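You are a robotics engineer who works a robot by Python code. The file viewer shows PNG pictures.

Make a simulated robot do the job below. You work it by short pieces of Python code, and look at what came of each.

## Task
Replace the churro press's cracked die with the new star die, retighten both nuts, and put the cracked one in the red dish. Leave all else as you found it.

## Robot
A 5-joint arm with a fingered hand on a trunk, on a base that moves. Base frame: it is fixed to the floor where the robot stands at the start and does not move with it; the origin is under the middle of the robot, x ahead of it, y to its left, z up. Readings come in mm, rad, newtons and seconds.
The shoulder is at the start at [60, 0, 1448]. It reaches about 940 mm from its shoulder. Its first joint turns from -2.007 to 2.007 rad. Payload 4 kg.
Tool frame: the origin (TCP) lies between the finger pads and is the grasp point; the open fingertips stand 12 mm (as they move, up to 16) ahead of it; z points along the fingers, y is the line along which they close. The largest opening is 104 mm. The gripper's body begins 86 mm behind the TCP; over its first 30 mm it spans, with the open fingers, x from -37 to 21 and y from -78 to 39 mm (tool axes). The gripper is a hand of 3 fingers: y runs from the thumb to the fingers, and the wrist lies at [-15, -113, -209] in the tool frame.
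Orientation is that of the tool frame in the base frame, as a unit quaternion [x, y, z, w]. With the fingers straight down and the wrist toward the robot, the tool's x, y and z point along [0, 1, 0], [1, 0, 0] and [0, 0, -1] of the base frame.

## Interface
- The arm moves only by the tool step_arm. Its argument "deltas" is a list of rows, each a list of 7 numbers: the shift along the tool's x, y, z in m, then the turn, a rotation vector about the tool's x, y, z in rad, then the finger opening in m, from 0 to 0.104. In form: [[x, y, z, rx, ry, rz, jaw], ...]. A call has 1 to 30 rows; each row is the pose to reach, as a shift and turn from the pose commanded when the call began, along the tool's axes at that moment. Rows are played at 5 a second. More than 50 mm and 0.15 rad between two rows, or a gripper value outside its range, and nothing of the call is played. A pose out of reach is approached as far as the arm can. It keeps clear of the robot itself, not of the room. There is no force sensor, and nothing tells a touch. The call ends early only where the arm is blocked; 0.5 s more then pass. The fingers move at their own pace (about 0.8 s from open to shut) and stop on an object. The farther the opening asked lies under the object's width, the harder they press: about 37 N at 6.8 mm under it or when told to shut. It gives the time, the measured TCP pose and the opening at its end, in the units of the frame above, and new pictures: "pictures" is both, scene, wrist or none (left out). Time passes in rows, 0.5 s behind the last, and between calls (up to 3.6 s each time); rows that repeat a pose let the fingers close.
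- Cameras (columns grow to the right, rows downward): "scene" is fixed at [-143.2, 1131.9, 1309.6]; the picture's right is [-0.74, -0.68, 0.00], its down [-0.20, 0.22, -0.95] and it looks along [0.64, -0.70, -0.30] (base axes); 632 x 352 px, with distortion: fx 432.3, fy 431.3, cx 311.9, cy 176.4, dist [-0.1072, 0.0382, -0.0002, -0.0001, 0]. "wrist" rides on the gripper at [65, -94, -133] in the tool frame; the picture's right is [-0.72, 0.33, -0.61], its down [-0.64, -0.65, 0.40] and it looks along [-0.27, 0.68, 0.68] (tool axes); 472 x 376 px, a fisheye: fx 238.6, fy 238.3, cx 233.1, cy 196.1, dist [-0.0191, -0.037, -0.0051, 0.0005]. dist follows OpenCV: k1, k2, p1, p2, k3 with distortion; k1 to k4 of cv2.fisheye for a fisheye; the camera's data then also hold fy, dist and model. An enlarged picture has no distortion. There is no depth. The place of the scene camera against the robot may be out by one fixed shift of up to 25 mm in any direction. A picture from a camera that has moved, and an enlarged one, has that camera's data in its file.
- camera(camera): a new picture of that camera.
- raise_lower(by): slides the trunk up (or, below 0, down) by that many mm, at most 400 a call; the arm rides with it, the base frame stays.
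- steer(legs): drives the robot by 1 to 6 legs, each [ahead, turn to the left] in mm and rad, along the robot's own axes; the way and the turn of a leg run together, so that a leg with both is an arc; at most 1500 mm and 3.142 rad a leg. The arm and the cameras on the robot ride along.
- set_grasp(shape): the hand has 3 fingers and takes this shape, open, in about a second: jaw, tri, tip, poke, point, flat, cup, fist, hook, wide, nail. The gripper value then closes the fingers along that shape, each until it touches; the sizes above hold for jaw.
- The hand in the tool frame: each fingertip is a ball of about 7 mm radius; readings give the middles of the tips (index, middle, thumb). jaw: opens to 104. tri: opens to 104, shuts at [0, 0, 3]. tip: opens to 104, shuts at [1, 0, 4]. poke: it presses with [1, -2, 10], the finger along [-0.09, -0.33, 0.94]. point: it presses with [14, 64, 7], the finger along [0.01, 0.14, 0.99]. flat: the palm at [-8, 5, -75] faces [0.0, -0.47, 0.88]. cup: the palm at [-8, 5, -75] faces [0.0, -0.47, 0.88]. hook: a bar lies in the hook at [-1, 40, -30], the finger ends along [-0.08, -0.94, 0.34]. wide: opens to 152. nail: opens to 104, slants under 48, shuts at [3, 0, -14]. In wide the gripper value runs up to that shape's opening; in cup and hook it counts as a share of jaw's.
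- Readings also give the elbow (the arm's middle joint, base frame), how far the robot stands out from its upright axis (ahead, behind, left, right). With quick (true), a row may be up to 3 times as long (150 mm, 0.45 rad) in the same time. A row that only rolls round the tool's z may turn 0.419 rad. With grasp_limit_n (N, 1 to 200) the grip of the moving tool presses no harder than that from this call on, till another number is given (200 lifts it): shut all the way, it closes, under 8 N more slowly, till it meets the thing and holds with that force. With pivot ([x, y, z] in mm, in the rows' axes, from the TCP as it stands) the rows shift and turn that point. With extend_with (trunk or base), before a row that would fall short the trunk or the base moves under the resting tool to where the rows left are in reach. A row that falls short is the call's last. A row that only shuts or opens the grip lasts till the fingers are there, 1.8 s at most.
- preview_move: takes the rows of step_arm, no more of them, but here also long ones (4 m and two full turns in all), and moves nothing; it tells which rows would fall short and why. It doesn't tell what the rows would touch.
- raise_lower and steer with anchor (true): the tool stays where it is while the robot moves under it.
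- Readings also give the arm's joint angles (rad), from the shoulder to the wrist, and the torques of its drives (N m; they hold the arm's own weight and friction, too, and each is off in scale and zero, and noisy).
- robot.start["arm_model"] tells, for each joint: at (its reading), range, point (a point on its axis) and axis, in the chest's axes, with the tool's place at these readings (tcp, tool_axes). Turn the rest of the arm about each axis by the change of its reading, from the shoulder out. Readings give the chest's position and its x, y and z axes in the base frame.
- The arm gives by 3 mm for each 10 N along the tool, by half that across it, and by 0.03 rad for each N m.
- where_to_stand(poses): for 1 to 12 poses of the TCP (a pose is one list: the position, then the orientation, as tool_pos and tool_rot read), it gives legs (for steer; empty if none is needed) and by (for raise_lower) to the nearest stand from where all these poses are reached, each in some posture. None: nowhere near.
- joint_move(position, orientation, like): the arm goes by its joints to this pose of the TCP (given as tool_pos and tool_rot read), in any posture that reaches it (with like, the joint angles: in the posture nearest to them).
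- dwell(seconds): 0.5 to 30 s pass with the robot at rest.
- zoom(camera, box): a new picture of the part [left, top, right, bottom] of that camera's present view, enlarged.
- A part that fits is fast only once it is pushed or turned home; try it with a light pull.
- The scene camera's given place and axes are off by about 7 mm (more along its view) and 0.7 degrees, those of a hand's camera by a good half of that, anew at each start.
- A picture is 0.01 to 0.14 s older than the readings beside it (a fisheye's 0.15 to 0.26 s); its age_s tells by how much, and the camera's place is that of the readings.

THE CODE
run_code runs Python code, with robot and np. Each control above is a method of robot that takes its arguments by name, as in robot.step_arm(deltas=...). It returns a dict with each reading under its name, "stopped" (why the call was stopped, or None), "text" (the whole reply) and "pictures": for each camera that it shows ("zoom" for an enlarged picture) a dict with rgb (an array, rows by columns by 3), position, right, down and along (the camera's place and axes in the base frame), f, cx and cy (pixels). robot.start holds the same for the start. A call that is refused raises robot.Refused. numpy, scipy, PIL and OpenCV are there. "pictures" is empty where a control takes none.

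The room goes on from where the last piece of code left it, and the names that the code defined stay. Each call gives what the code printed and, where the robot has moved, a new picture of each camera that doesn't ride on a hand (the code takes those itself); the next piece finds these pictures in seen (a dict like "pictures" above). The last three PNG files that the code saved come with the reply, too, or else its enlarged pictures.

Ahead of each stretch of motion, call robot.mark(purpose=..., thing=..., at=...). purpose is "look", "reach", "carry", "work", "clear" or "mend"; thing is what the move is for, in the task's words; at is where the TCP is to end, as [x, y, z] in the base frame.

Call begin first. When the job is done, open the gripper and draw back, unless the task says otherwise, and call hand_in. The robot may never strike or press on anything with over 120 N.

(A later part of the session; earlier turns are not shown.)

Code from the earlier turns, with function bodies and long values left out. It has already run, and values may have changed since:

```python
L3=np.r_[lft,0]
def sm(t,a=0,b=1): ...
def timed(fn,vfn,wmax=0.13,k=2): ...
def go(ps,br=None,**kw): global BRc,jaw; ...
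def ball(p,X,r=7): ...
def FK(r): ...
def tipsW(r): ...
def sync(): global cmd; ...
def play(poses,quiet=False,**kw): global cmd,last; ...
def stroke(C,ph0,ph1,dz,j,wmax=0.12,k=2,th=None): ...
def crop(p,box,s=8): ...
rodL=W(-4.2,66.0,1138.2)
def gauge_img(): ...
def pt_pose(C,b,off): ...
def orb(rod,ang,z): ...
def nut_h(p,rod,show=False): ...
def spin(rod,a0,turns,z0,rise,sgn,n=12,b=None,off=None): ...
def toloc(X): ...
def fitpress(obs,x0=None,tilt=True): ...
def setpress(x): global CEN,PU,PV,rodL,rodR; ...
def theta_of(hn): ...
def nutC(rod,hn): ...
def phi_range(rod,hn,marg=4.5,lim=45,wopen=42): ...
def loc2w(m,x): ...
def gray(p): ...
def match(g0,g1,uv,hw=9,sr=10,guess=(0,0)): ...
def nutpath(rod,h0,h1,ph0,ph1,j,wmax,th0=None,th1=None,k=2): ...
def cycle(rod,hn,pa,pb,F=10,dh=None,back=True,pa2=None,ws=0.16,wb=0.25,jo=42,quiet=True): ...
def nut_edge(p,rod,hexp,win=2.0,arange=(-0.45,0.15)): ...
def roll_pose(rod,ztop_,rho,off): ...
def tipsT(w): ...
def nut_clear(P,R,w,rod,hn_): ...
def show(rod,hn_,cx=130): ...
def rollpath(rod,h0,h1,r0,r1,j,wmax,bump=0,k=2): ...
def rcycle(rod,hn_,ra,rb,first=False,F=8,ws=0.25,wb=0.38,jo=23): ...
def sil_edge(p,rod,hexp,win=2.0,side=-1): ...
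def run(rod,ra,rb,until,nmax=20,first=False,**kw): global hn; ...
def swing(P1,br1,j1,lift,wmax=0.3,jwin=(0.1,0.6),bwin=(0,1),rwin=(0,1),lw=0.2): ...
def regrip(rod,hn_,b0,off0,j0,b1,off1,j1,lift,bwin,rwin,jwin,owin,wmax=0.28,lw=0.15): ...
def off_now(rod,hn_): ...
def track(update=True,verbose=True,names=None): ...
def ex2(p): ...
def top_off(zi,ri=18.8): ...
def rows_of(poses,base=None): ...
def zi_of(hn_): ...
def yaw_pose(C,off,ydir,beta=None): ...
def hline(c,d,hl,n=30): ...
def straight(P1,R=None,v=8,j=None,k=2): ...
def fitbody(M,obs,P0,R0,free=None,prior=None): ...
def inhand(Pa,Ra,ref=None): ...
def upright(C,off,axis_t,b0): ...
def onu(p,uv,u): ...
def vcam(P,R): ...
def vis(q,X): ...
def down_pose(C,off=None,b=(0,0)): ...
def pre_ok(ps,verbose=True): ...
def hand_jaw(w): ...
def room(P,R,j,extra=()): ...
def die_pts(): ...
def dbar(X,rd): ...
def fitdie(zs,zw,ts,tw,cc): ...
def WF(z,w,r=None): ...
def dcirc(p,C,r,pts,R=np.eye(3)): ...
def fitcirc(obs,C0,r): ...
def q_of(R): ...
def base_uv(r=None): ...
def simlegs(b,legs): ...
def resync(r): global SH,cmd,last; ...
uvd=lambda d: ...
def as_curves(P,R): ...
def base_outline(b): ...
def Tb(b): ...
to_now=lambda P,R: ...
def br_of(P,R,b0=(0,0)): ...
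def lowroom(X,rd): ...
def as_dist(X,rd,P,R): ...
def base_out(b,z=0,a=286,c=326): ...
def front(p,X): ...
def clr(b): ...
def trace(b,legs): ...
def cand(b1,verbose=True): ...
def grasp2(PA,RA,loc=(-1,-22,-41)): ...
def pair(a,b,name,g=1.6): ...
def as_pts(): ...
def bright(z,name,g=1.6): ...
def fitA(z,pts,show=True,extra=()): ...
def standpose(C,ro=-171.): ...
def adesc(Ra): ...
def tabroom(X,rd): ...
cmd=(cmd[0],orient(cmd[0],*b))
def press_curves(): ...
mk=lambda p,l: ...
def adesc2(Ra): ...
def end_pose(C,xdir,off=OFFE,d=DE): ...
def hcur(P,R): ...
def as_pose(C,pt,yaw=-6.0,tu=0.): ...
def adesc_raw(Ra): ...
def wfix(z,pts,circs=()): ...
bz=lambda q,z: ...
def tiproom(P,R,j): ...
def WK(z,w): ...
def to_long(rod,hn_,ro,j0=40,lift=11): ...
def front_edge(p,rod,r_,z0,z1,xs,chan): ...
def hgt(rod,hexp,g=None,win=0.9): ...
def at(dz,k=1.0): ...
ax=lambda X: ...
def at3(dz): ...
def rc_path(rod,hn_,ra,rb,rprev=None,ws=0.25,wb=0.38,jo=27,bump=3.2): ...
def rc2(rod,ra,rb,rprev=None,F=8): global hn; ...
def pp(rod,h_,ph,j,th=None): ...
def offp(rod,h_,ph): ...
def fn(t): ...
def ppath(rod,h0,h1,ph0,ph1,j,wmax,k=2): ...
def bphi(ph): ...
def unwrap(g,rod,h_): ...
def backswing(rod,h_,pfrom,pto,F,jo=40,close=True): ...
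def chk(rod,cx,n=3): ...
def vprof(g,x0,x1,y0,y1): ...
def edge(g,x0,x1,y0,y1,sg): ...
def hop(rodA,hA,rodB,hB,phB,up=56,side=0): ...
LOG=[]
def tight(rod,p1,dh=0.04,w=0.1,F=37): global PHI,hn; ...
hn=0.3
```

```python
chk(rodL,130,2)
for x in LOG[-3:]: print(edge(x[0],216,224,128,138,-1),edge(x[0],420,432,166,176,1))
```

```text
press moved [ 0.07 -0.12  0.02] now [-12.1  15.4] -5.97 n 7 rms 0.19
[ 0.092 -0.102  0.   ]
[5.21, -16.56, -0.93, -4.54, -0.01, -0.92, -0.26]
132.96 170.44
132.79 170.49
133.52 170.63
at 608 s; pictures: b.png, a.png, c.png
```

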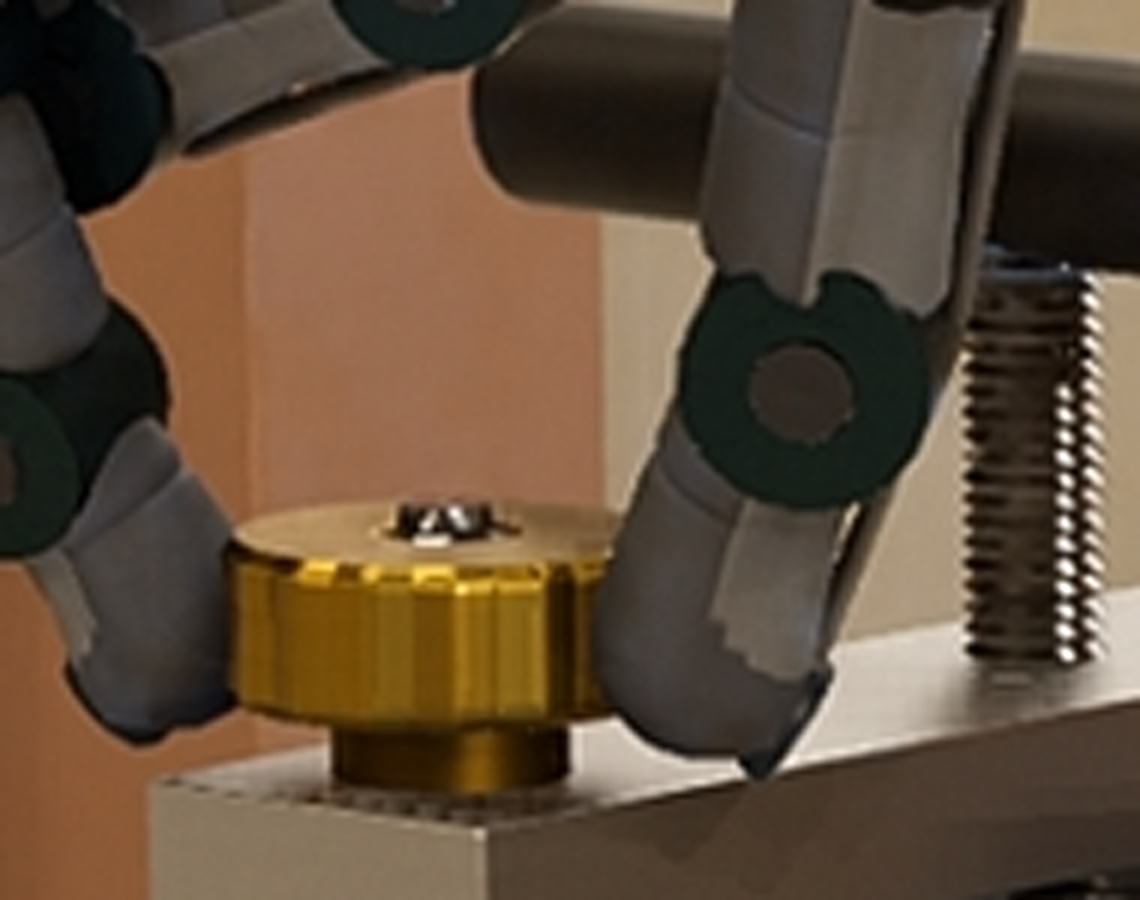

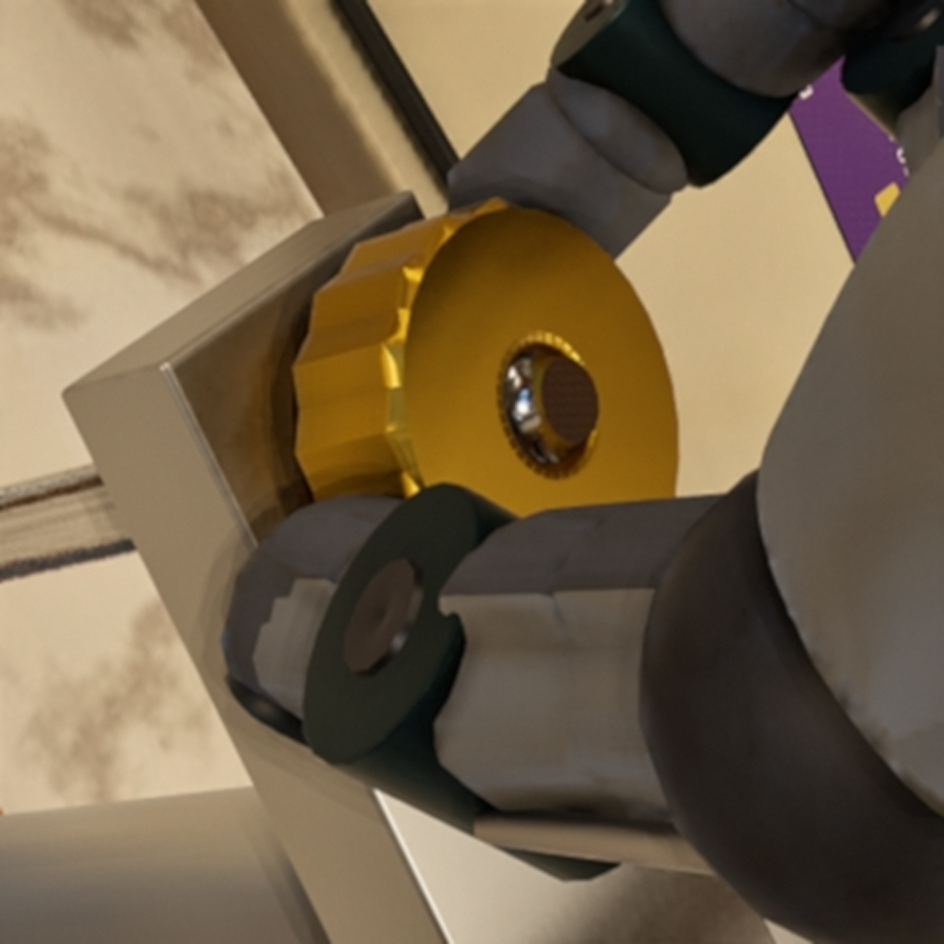

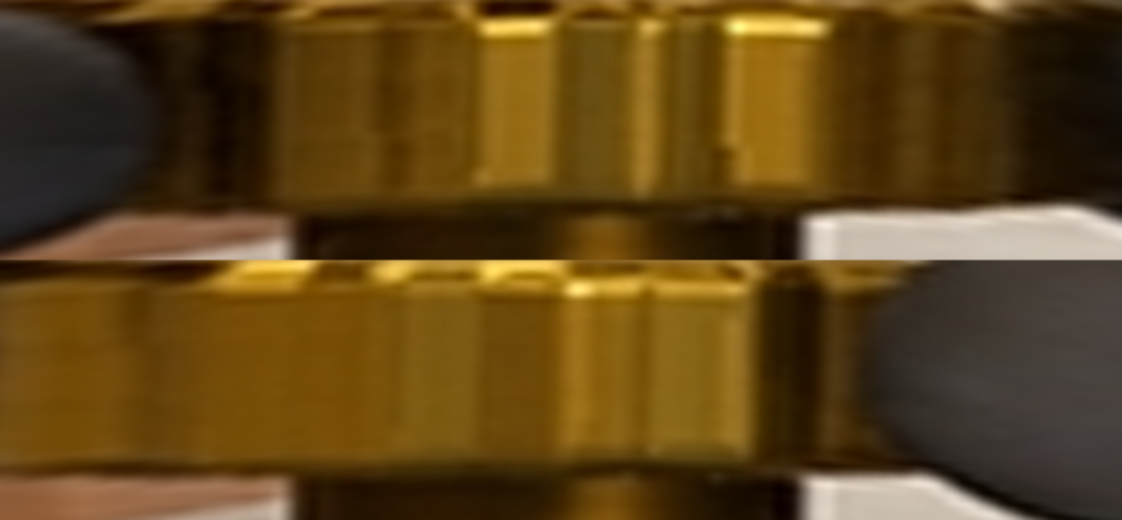

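```python
r=tight(rodL,-20,dh=0.12,w=0.11,F=22)
```

```text
t 610.2 uvz [  -2.4   75.4 1132.6] err uvz [ 2.5  2.  -0.7] [ 0.001 -0.002  0.002] w 23.1 tq [  6.78 -16.23  -2.9   -0.43  -0.28] tips [[2.5, 15.6, 4.4], [-7.9, -2.4, -59.1], [1.6, -19.0, 2.7]]
at 610 s; pictures: scene
```

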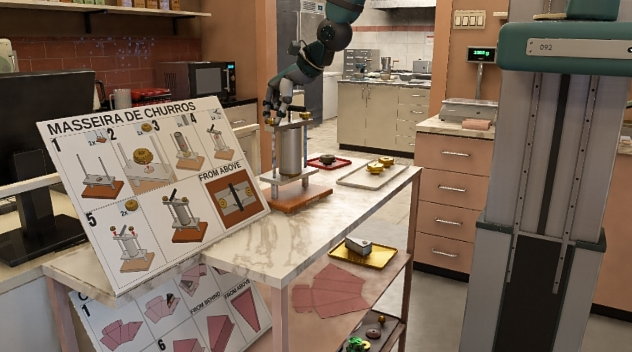

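```python
chk(rodL,130,3)
for x in LOG[-3:]: print(edge(x[0],216,224,128,138,-1),edge(x[0],420,432,166,176,1))
```

```text
press moved [ 0.1  -0.2  -0.01] now [-12.   15.3] -6.0 n 7 rms 0.12
[ 0.143 -0.178 -0.   ]
[6.78, -16.23, -0.91, -2.9, -0.02, -0.43, -0.28]
132.79 170.49
133.52 170.63
128.47 170.49
at 610 s; pictures: b.png, a.png, c.png
```

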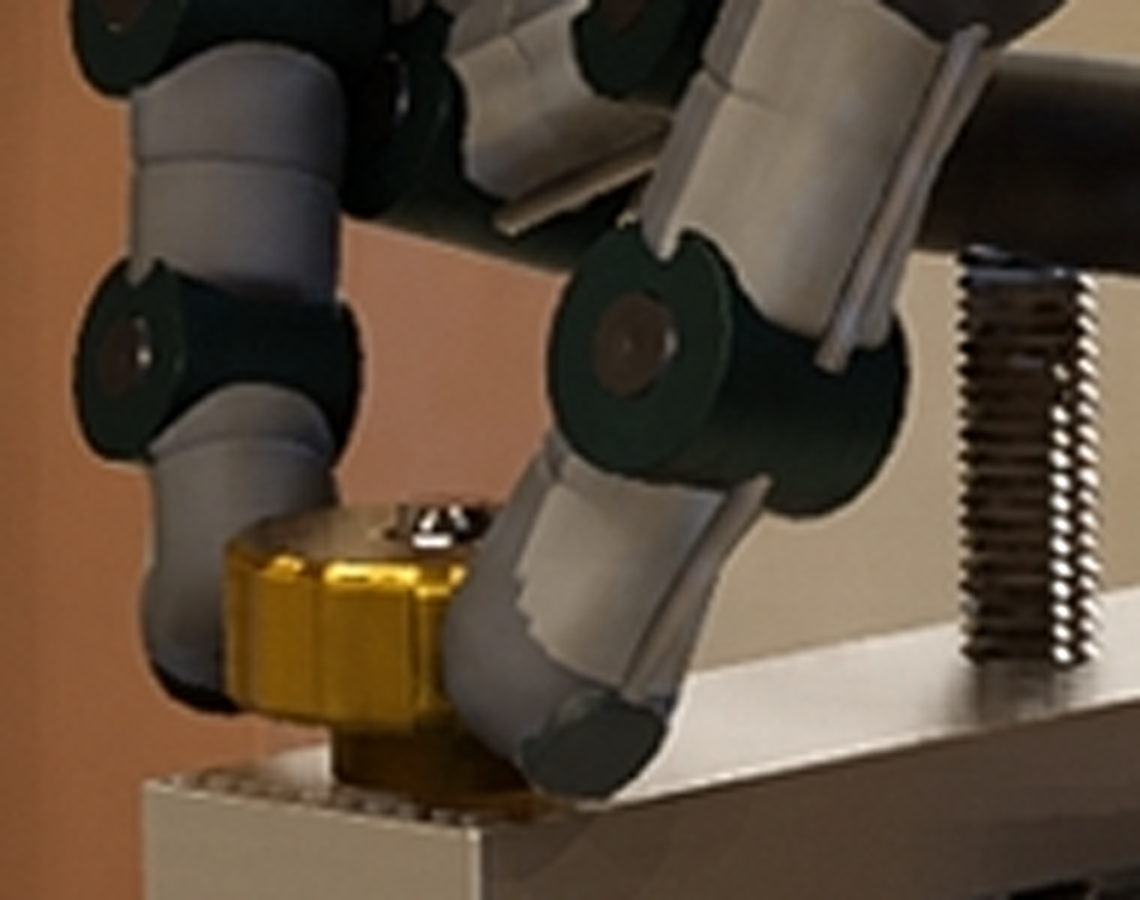

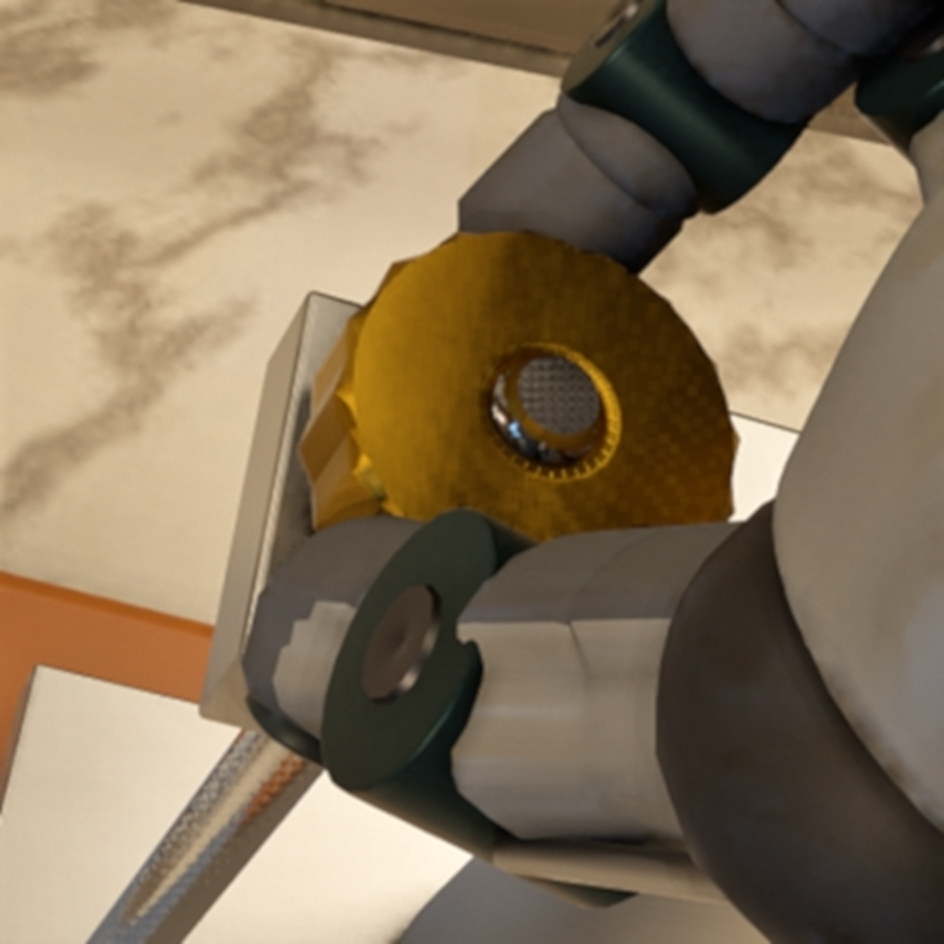

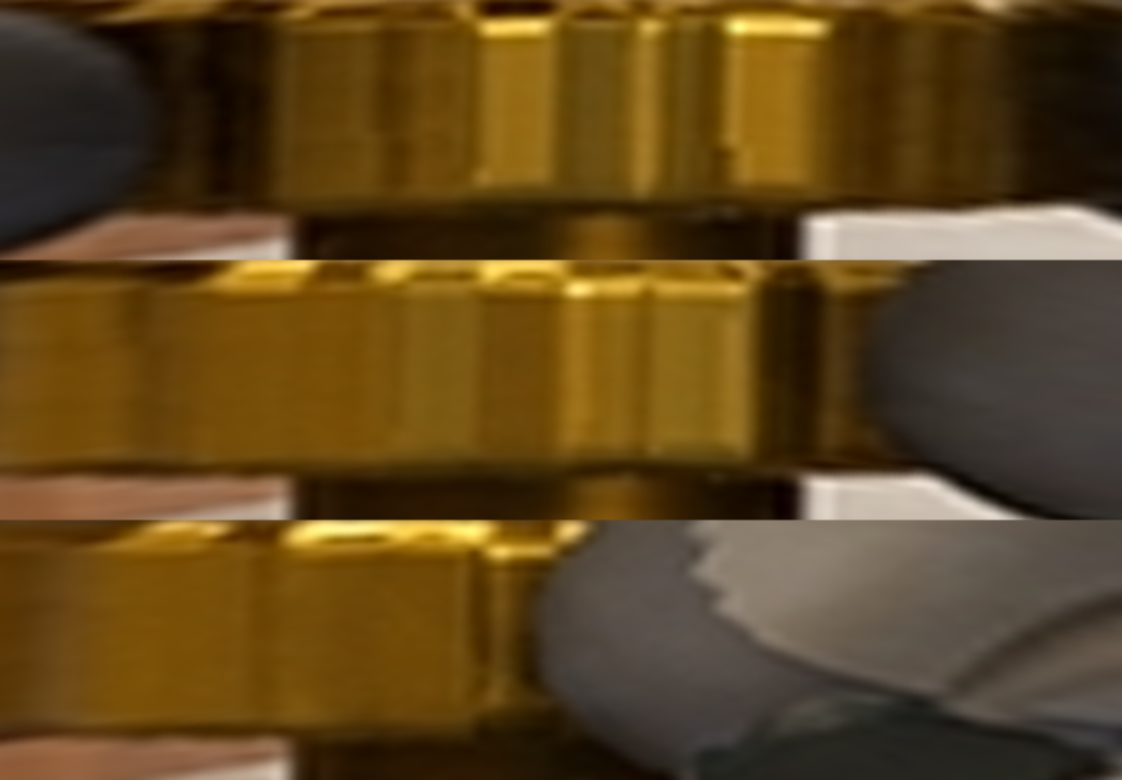

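```python
hn=0.08
rodL2=rodL-L3*1.0
ps=[(cmd[0],cmd[1],40)]+ppath(rodL2,hn,hn,-20,30,40,0.2,k=3)+[pp(rodL2,hn,30,20)]
r=go(ps,bphi(30),quick=True,grasp_limit_n=18);PHI=30
```

```text
t 614.3 uvz [  -4.9   76.9 1133.5] err uvz [1.  0.3 0.5] [ 0.001  0.003 -0.   ] w 23.8 tq [  0.57 -17.2   -4.15  -1.13   0.01] tips [[0.4, 17.8, 2.4], [-9.4, -3.8, -52.7], [0.1, -18.9, 2.6]]
at 614 s; pictures: scene
```

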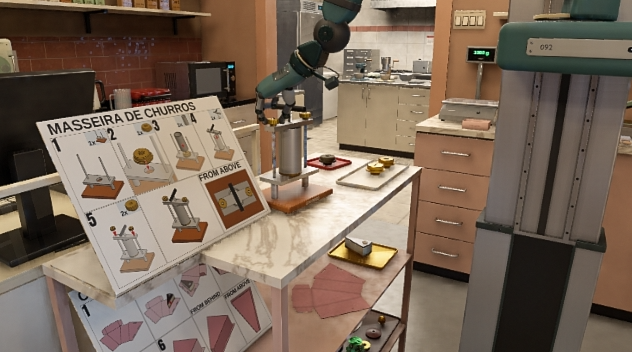

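```python
chk(rodL,130,4)
for x in LOG[-4:]: print(edge(x[0],216,224,128,138,-1),edge(x[0],420,432,166,176,1))
```

```text
press moved [ 0.08 -0.15 -0.01] now [-12.1  15.3] -6.0 n 7 rms 0.08
[ 0.105 -0.131 -0.   ]
[0.57, -17.2, -0.96, -4.15, -0.04, -1.13, 0.01]
132.79 170.49
133.52 170.63
128.47 170.49
133.5 170.61
at 614 s; pictures: b.png, a.png, c.png
```

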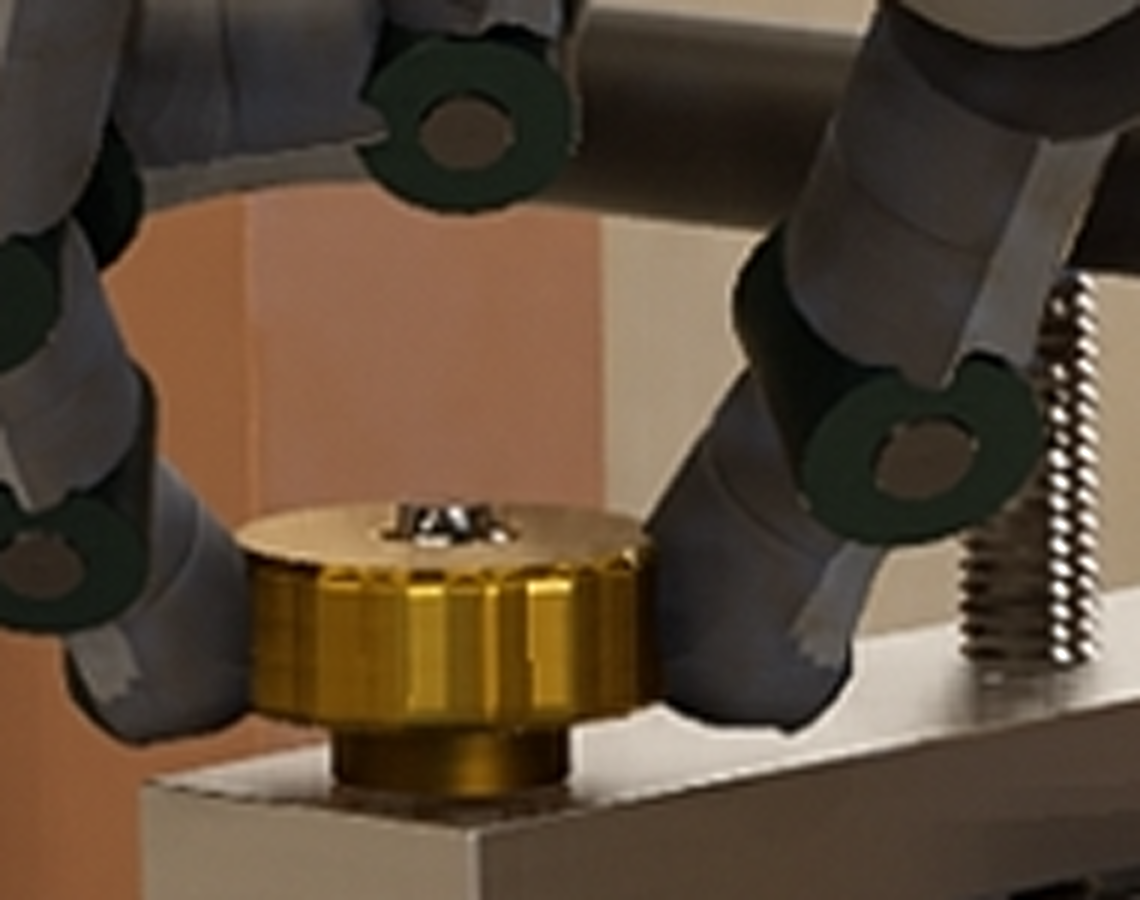

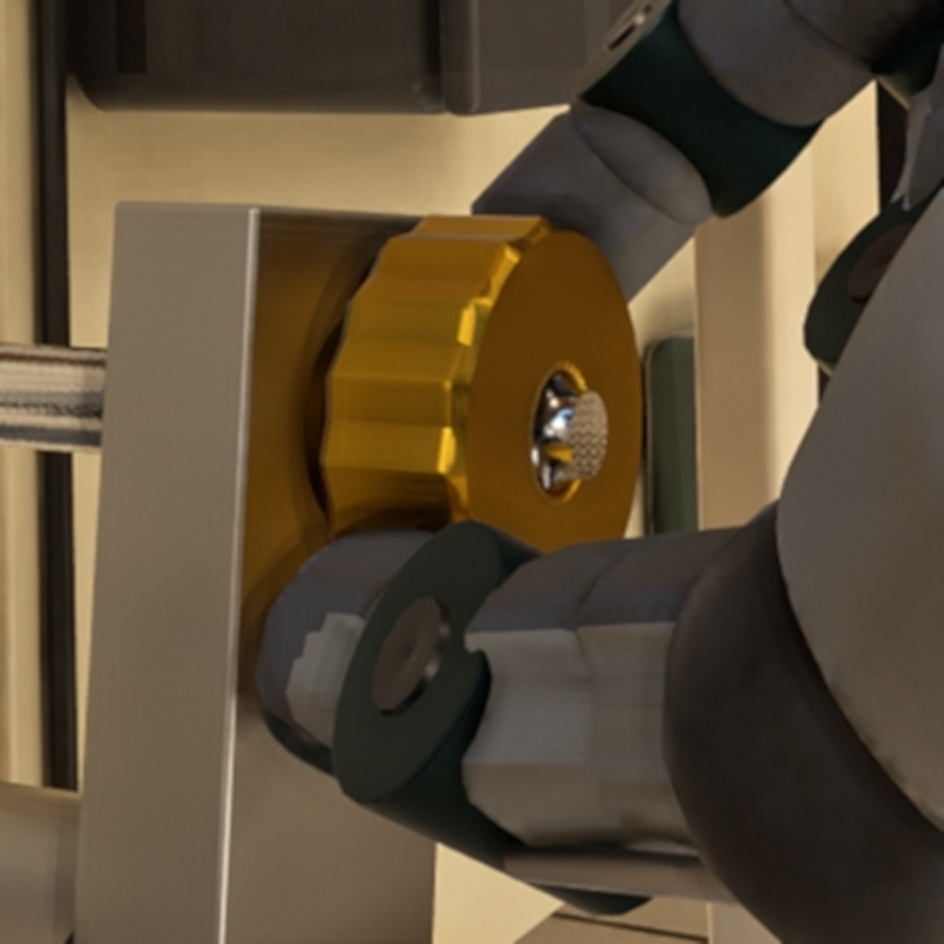

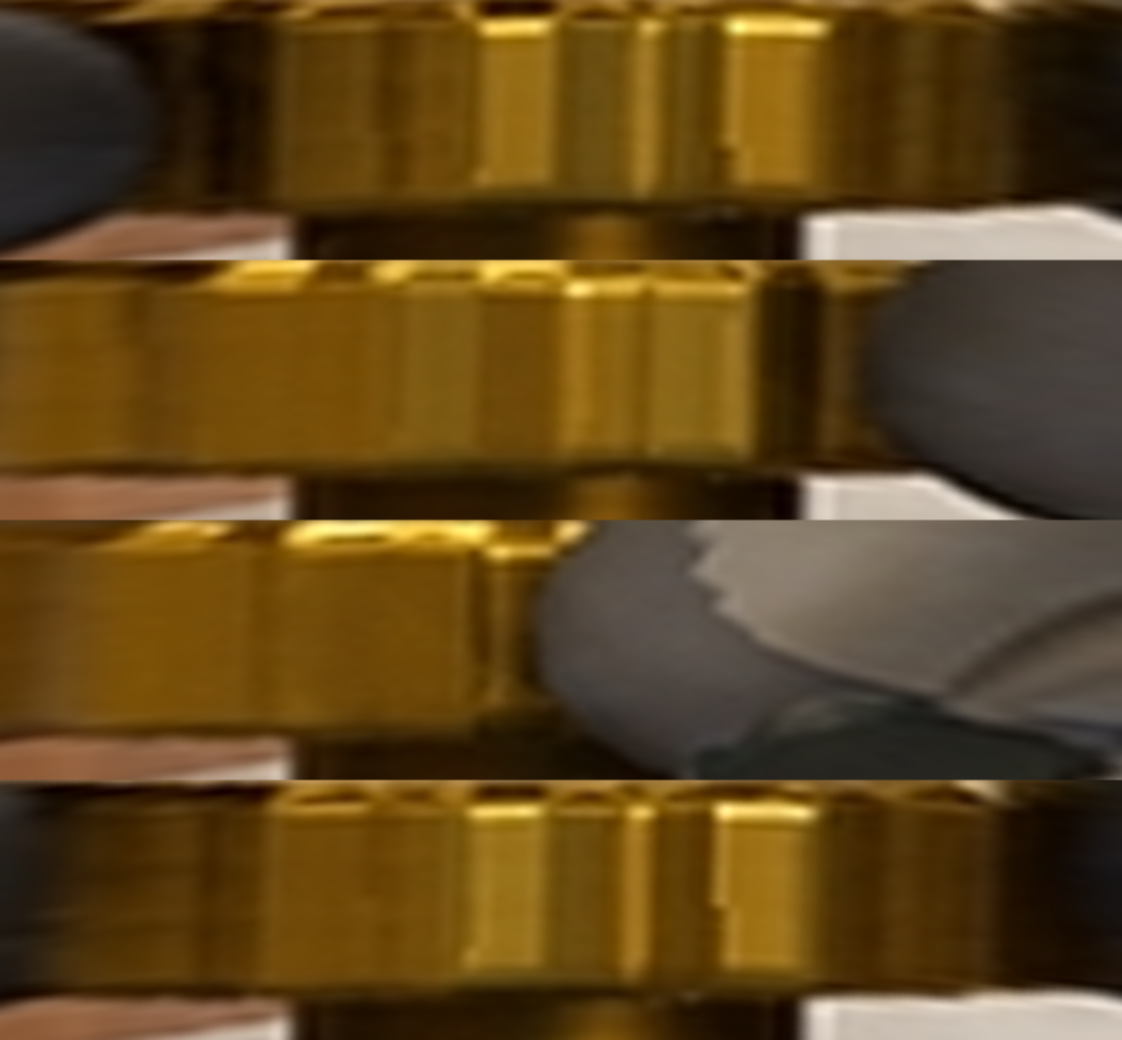

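```python
r=tight(rodL2,15,dh=0.04,w=0.1,F=37)
```

```text
t 615.6 uvz [  -4.7   76.4 1133.3] err uvz [ 0.1  0.7 -0. ] [-0.003  0.004  0.003] w 22.7 tq [  0.74 -17.05  -4.92  -1.08   0.02] tips [[0.4, 18.5, 4.3], [-8.8, -3.3, -58.5], [0.1, -18.9, 2.6]]
at 616 s; pictures: scene
```

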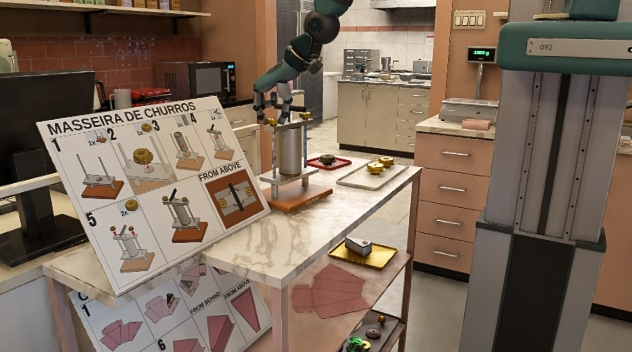

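```python
chk(rodL,130,2)
for x in LOG[-2:]: print(edge(x[0],216,224,128,138,-1),edge(x[0],420,432,166,176,1))
```

```text
press moved [ 0.06 -0.12 -0.01] now [-12.1  15.4] -6.0 n 7 rms 0.15
[ 0.087 -0.101 -0.   ]
[0.74, -17.05, -0.99, -4.92, -0.03, -1.08, 0.02]
133.5 170.61
133.87 170.6
at 616 s; pictures: b.png, a.png, c.png
```

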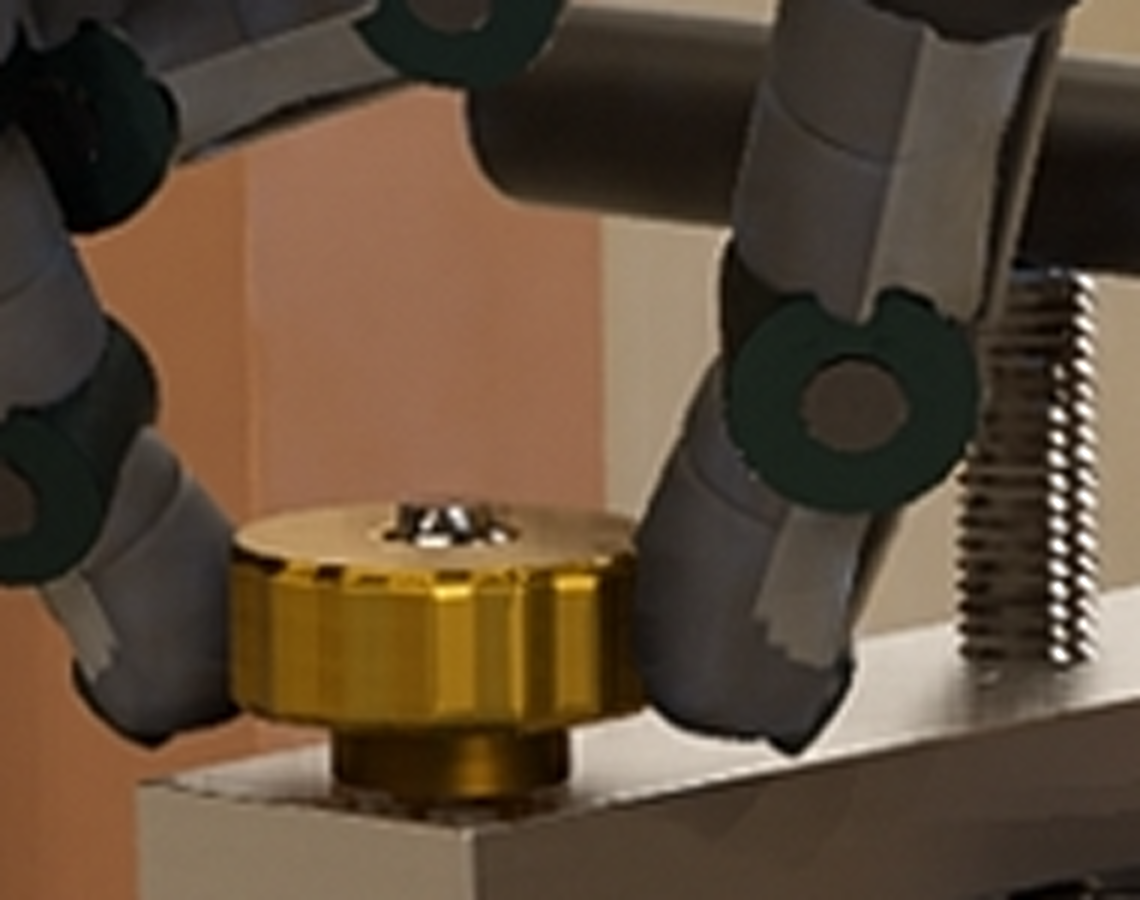

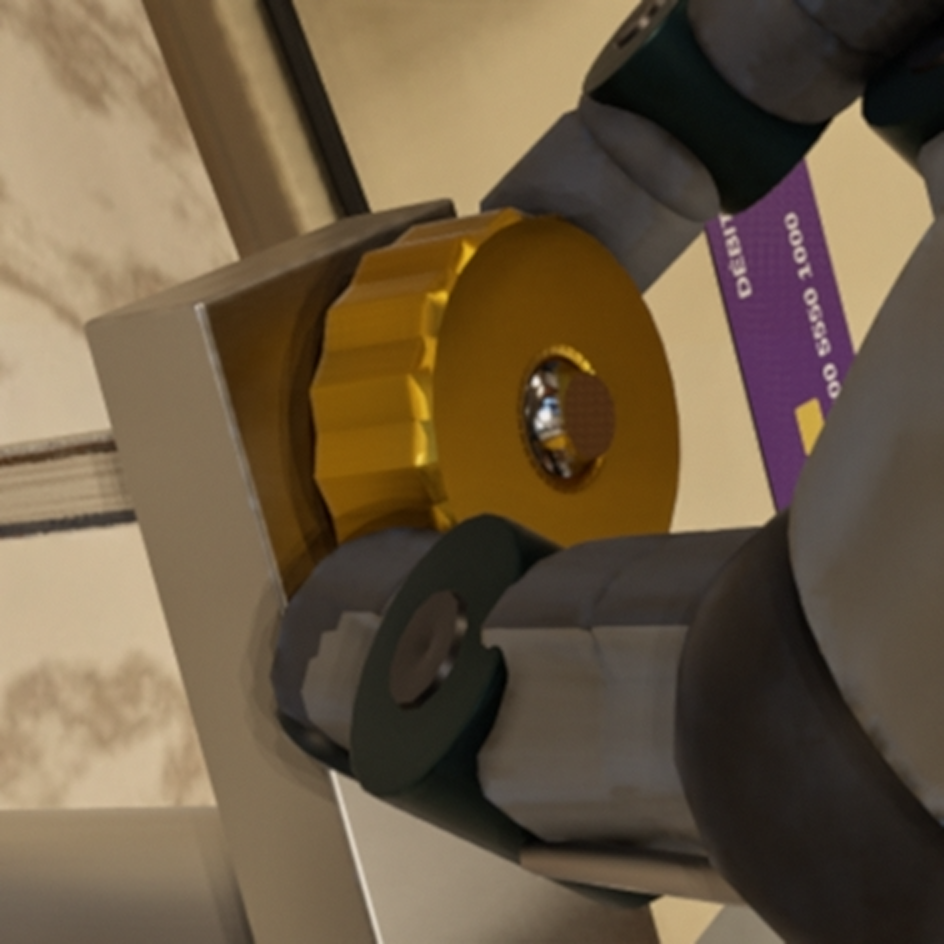

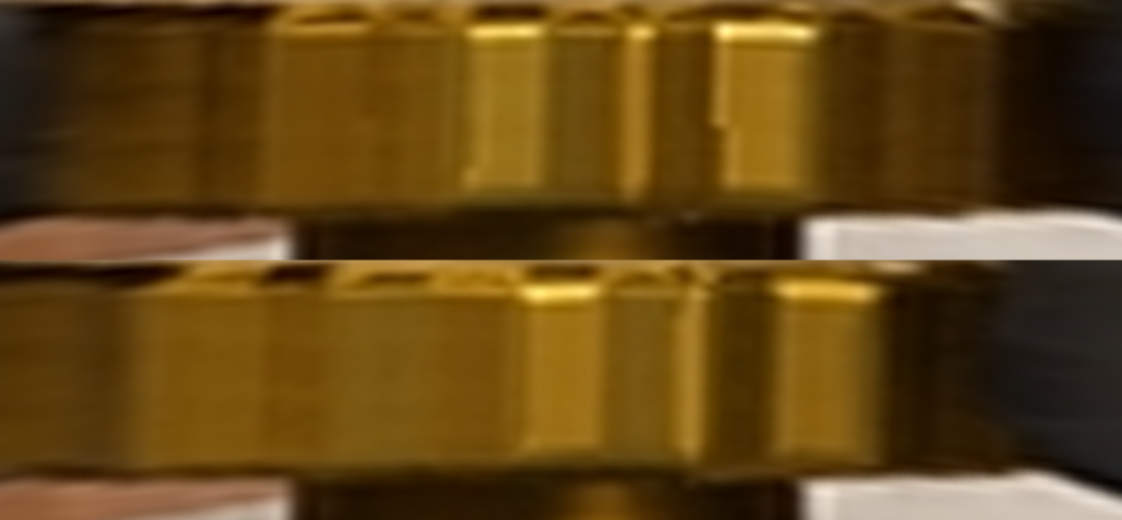

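```python
r=tight(rodL2,2,dh=0.04,w=0.1,F=37)
```

```text
t 617.2 uvz [  -4.3   75.4 1133.6] err uvz [0.  0.9 0.2] [-0.    -0.     0.001] w 22.7 tq [  1.98 -16.99  -5.33  -1.15  -0.02] tips [[0.4, 18.5, 4.3], [-8.8, -3.3, -58.5], [0.1, -18.9, 2.6]]
at 617 s; pictures: scene
```

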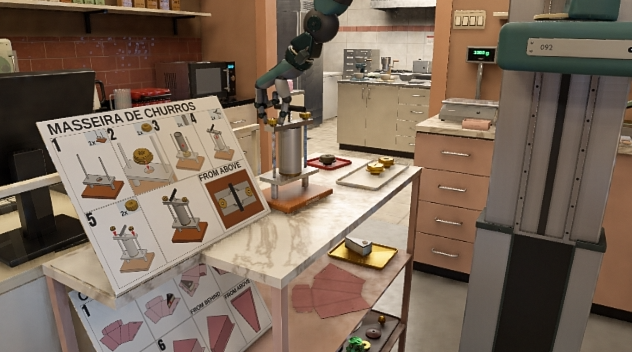

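```python
chk(rodL,130,3)
for x in LOG[-2:]: print(edge(x[0],216,224,128,138,-1),edge(x[0],420,432,166,176,1))
```

```text
press moved [ 0.06 -0.12 -0.  ] now [-12.1  15.4] -5.99 n 7 rms 0.16
[ 0.085 -0.107 -0.   ]
[1.98, -16.99, -0.96, -5.33, -0.01, -1.15, -0.02]
133.87 170.6
133.98 170.61
at 617 s; pictures: b.png, a.png, c.png
```

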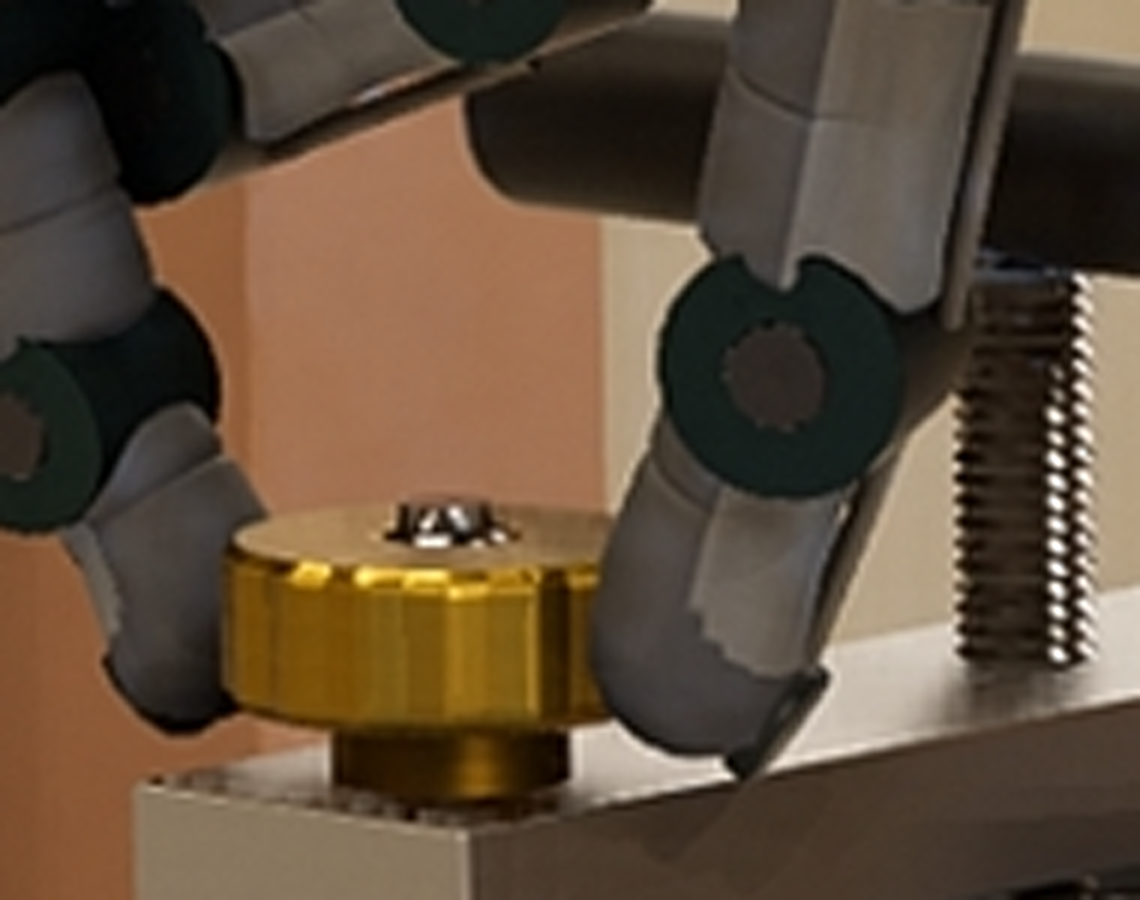

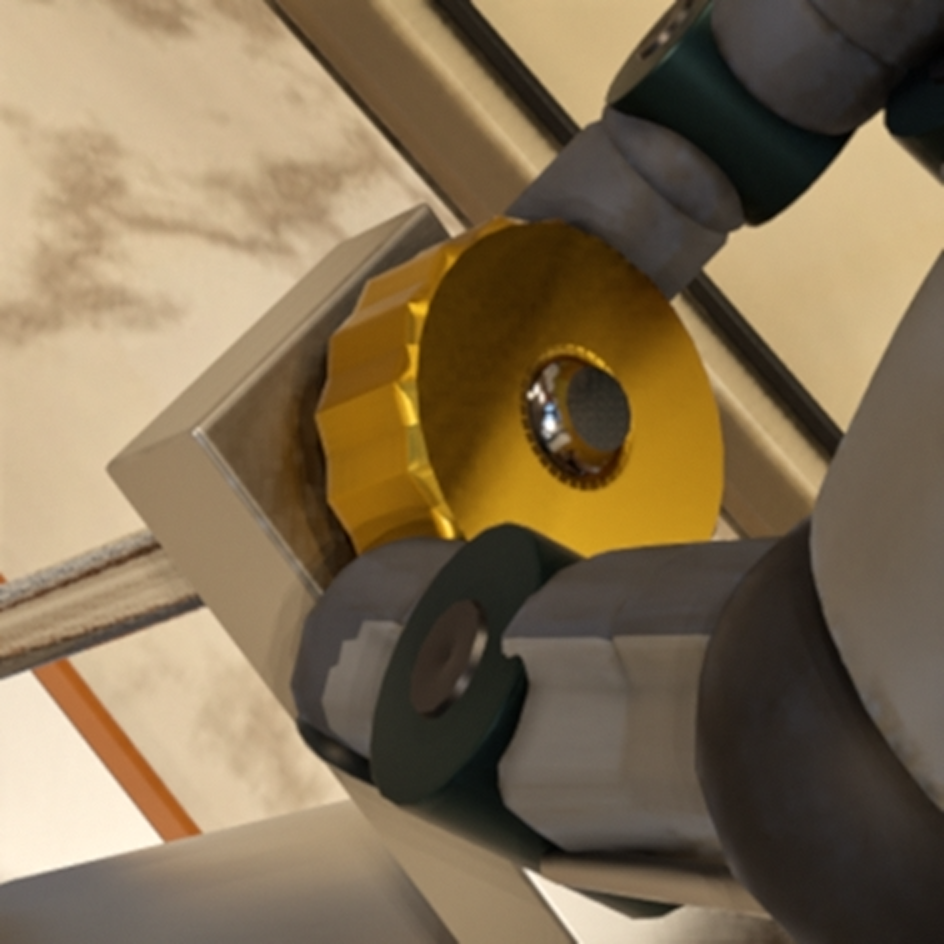

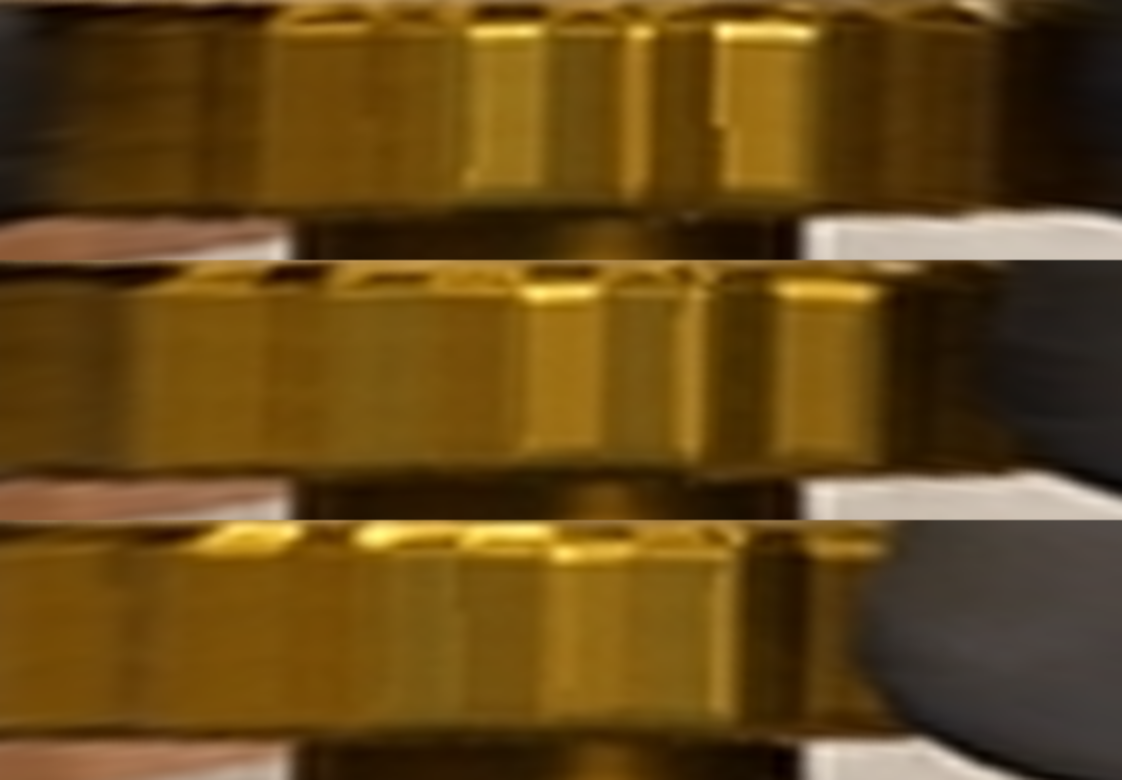

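```python
r=tight(rodL2,-10,dh=0.04,w=0.1,F=37)
```

```text
t 618.4 uvz [  -3.6   74.8 1133.8] err uvz [0.8 1.5 0.5] [ 0.001 -0.001  0.002] w 22.7 tq [  3.3  -16.62  -4.13  -0.65  -0.06] tips [[0.4, 18.5, 4.3], [-8.8, -3.3, -58.5], [0.7, -19.6, 3.0]]
at 618 s; pictures: scene
```

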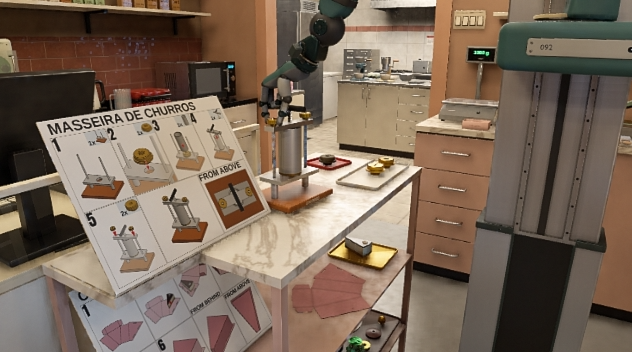

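```python
chk(rodL,130,3)
for x in LOG[-2:]: print(edge(x[0],216,224,128,138,-1),edge(x[0],420,432,166,176,1))
```

```text
press moved [ 0.1  -0.21 -0.  ] now [-12.1  15.3] -5.99 n 7 rms 0.12
[ 0.141 -0.186 -0.   ]
[3.3, -16.62, -0.92, -4.13, -0.01, -0.65, -0.06]
133.98 170.61
134.19 170.46
at 618 s; pictures: b.png, a.png, c.png
```

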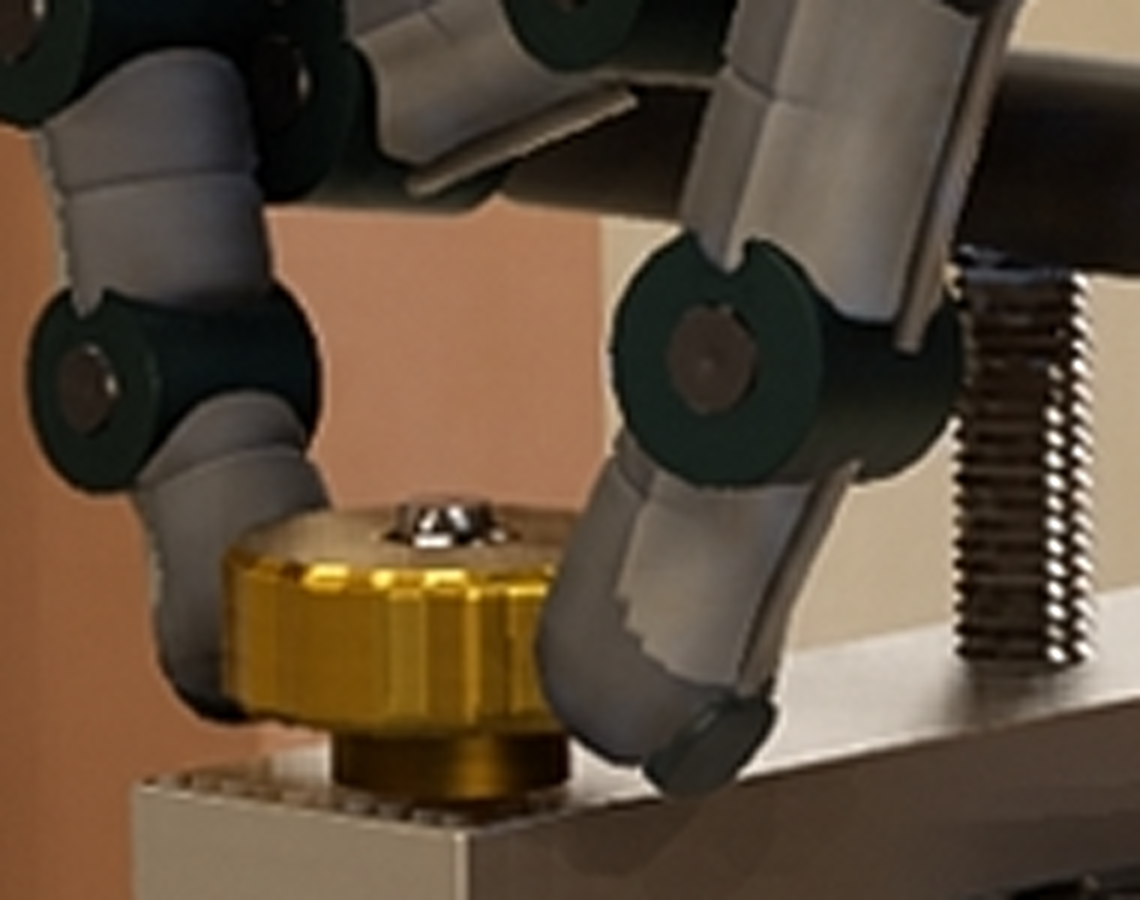

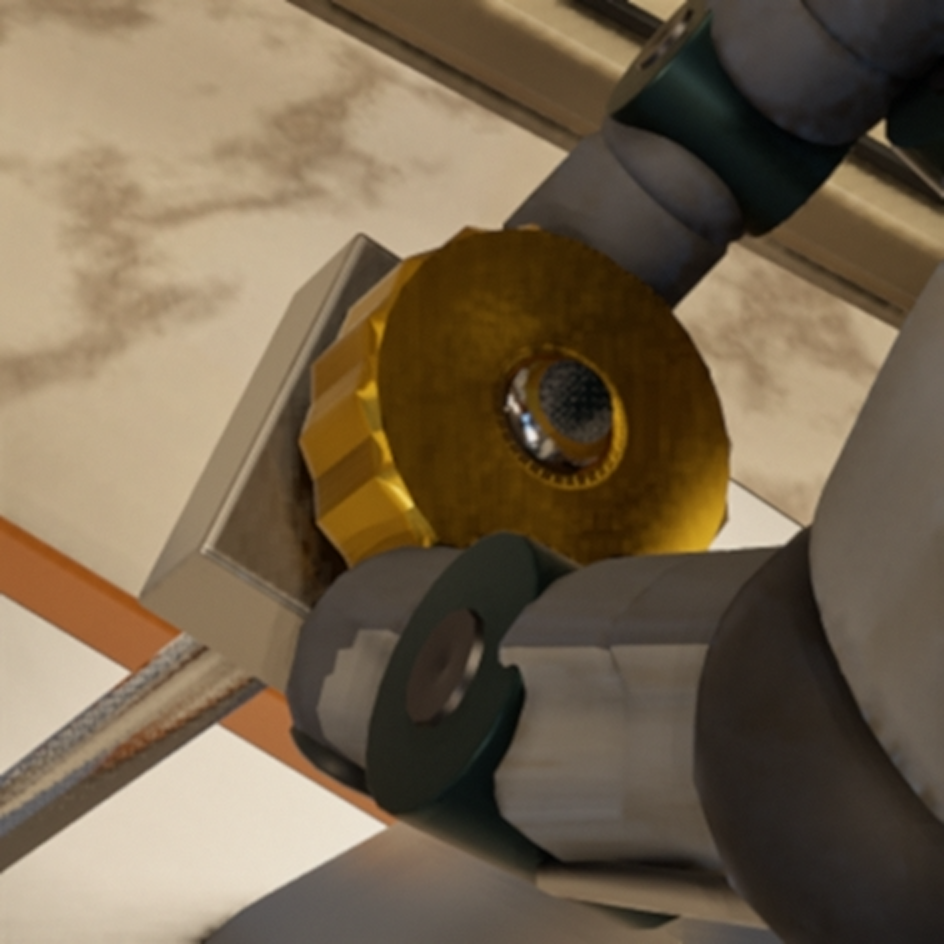

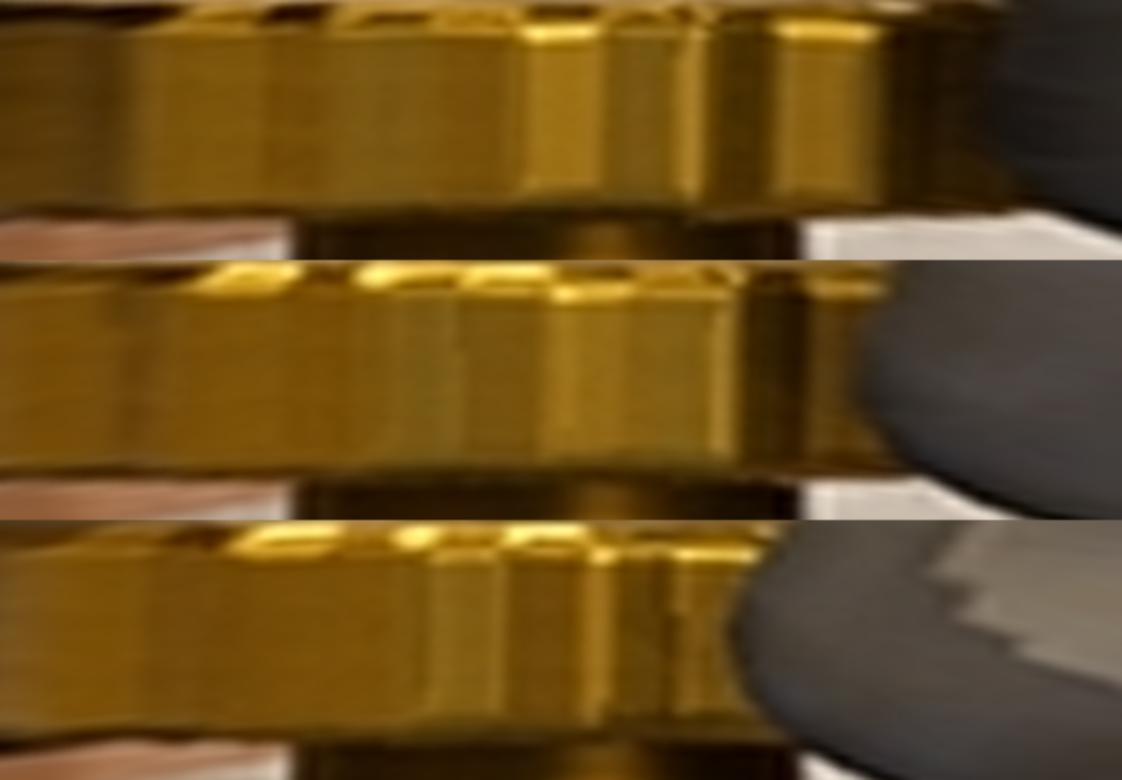

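```python
r=tight(rodL2,-21,dh=0.04,w=0.1,F=37)
```

```text
t 619.7 uvz [  -5.1   73.9 1132.9] err uvz [-0.3  1.6 -0.2] [ 0.004  0.003 -0.002] w 22.8 tq [  2.56 -16.51  -3.75  -0.84  -0.09] tips [[-0.3, 18.0, 3.2], [-8.8, -3.3, -58.5], [0.7, -19.6, 3.0]]
at 620 s; pictures: scene
```

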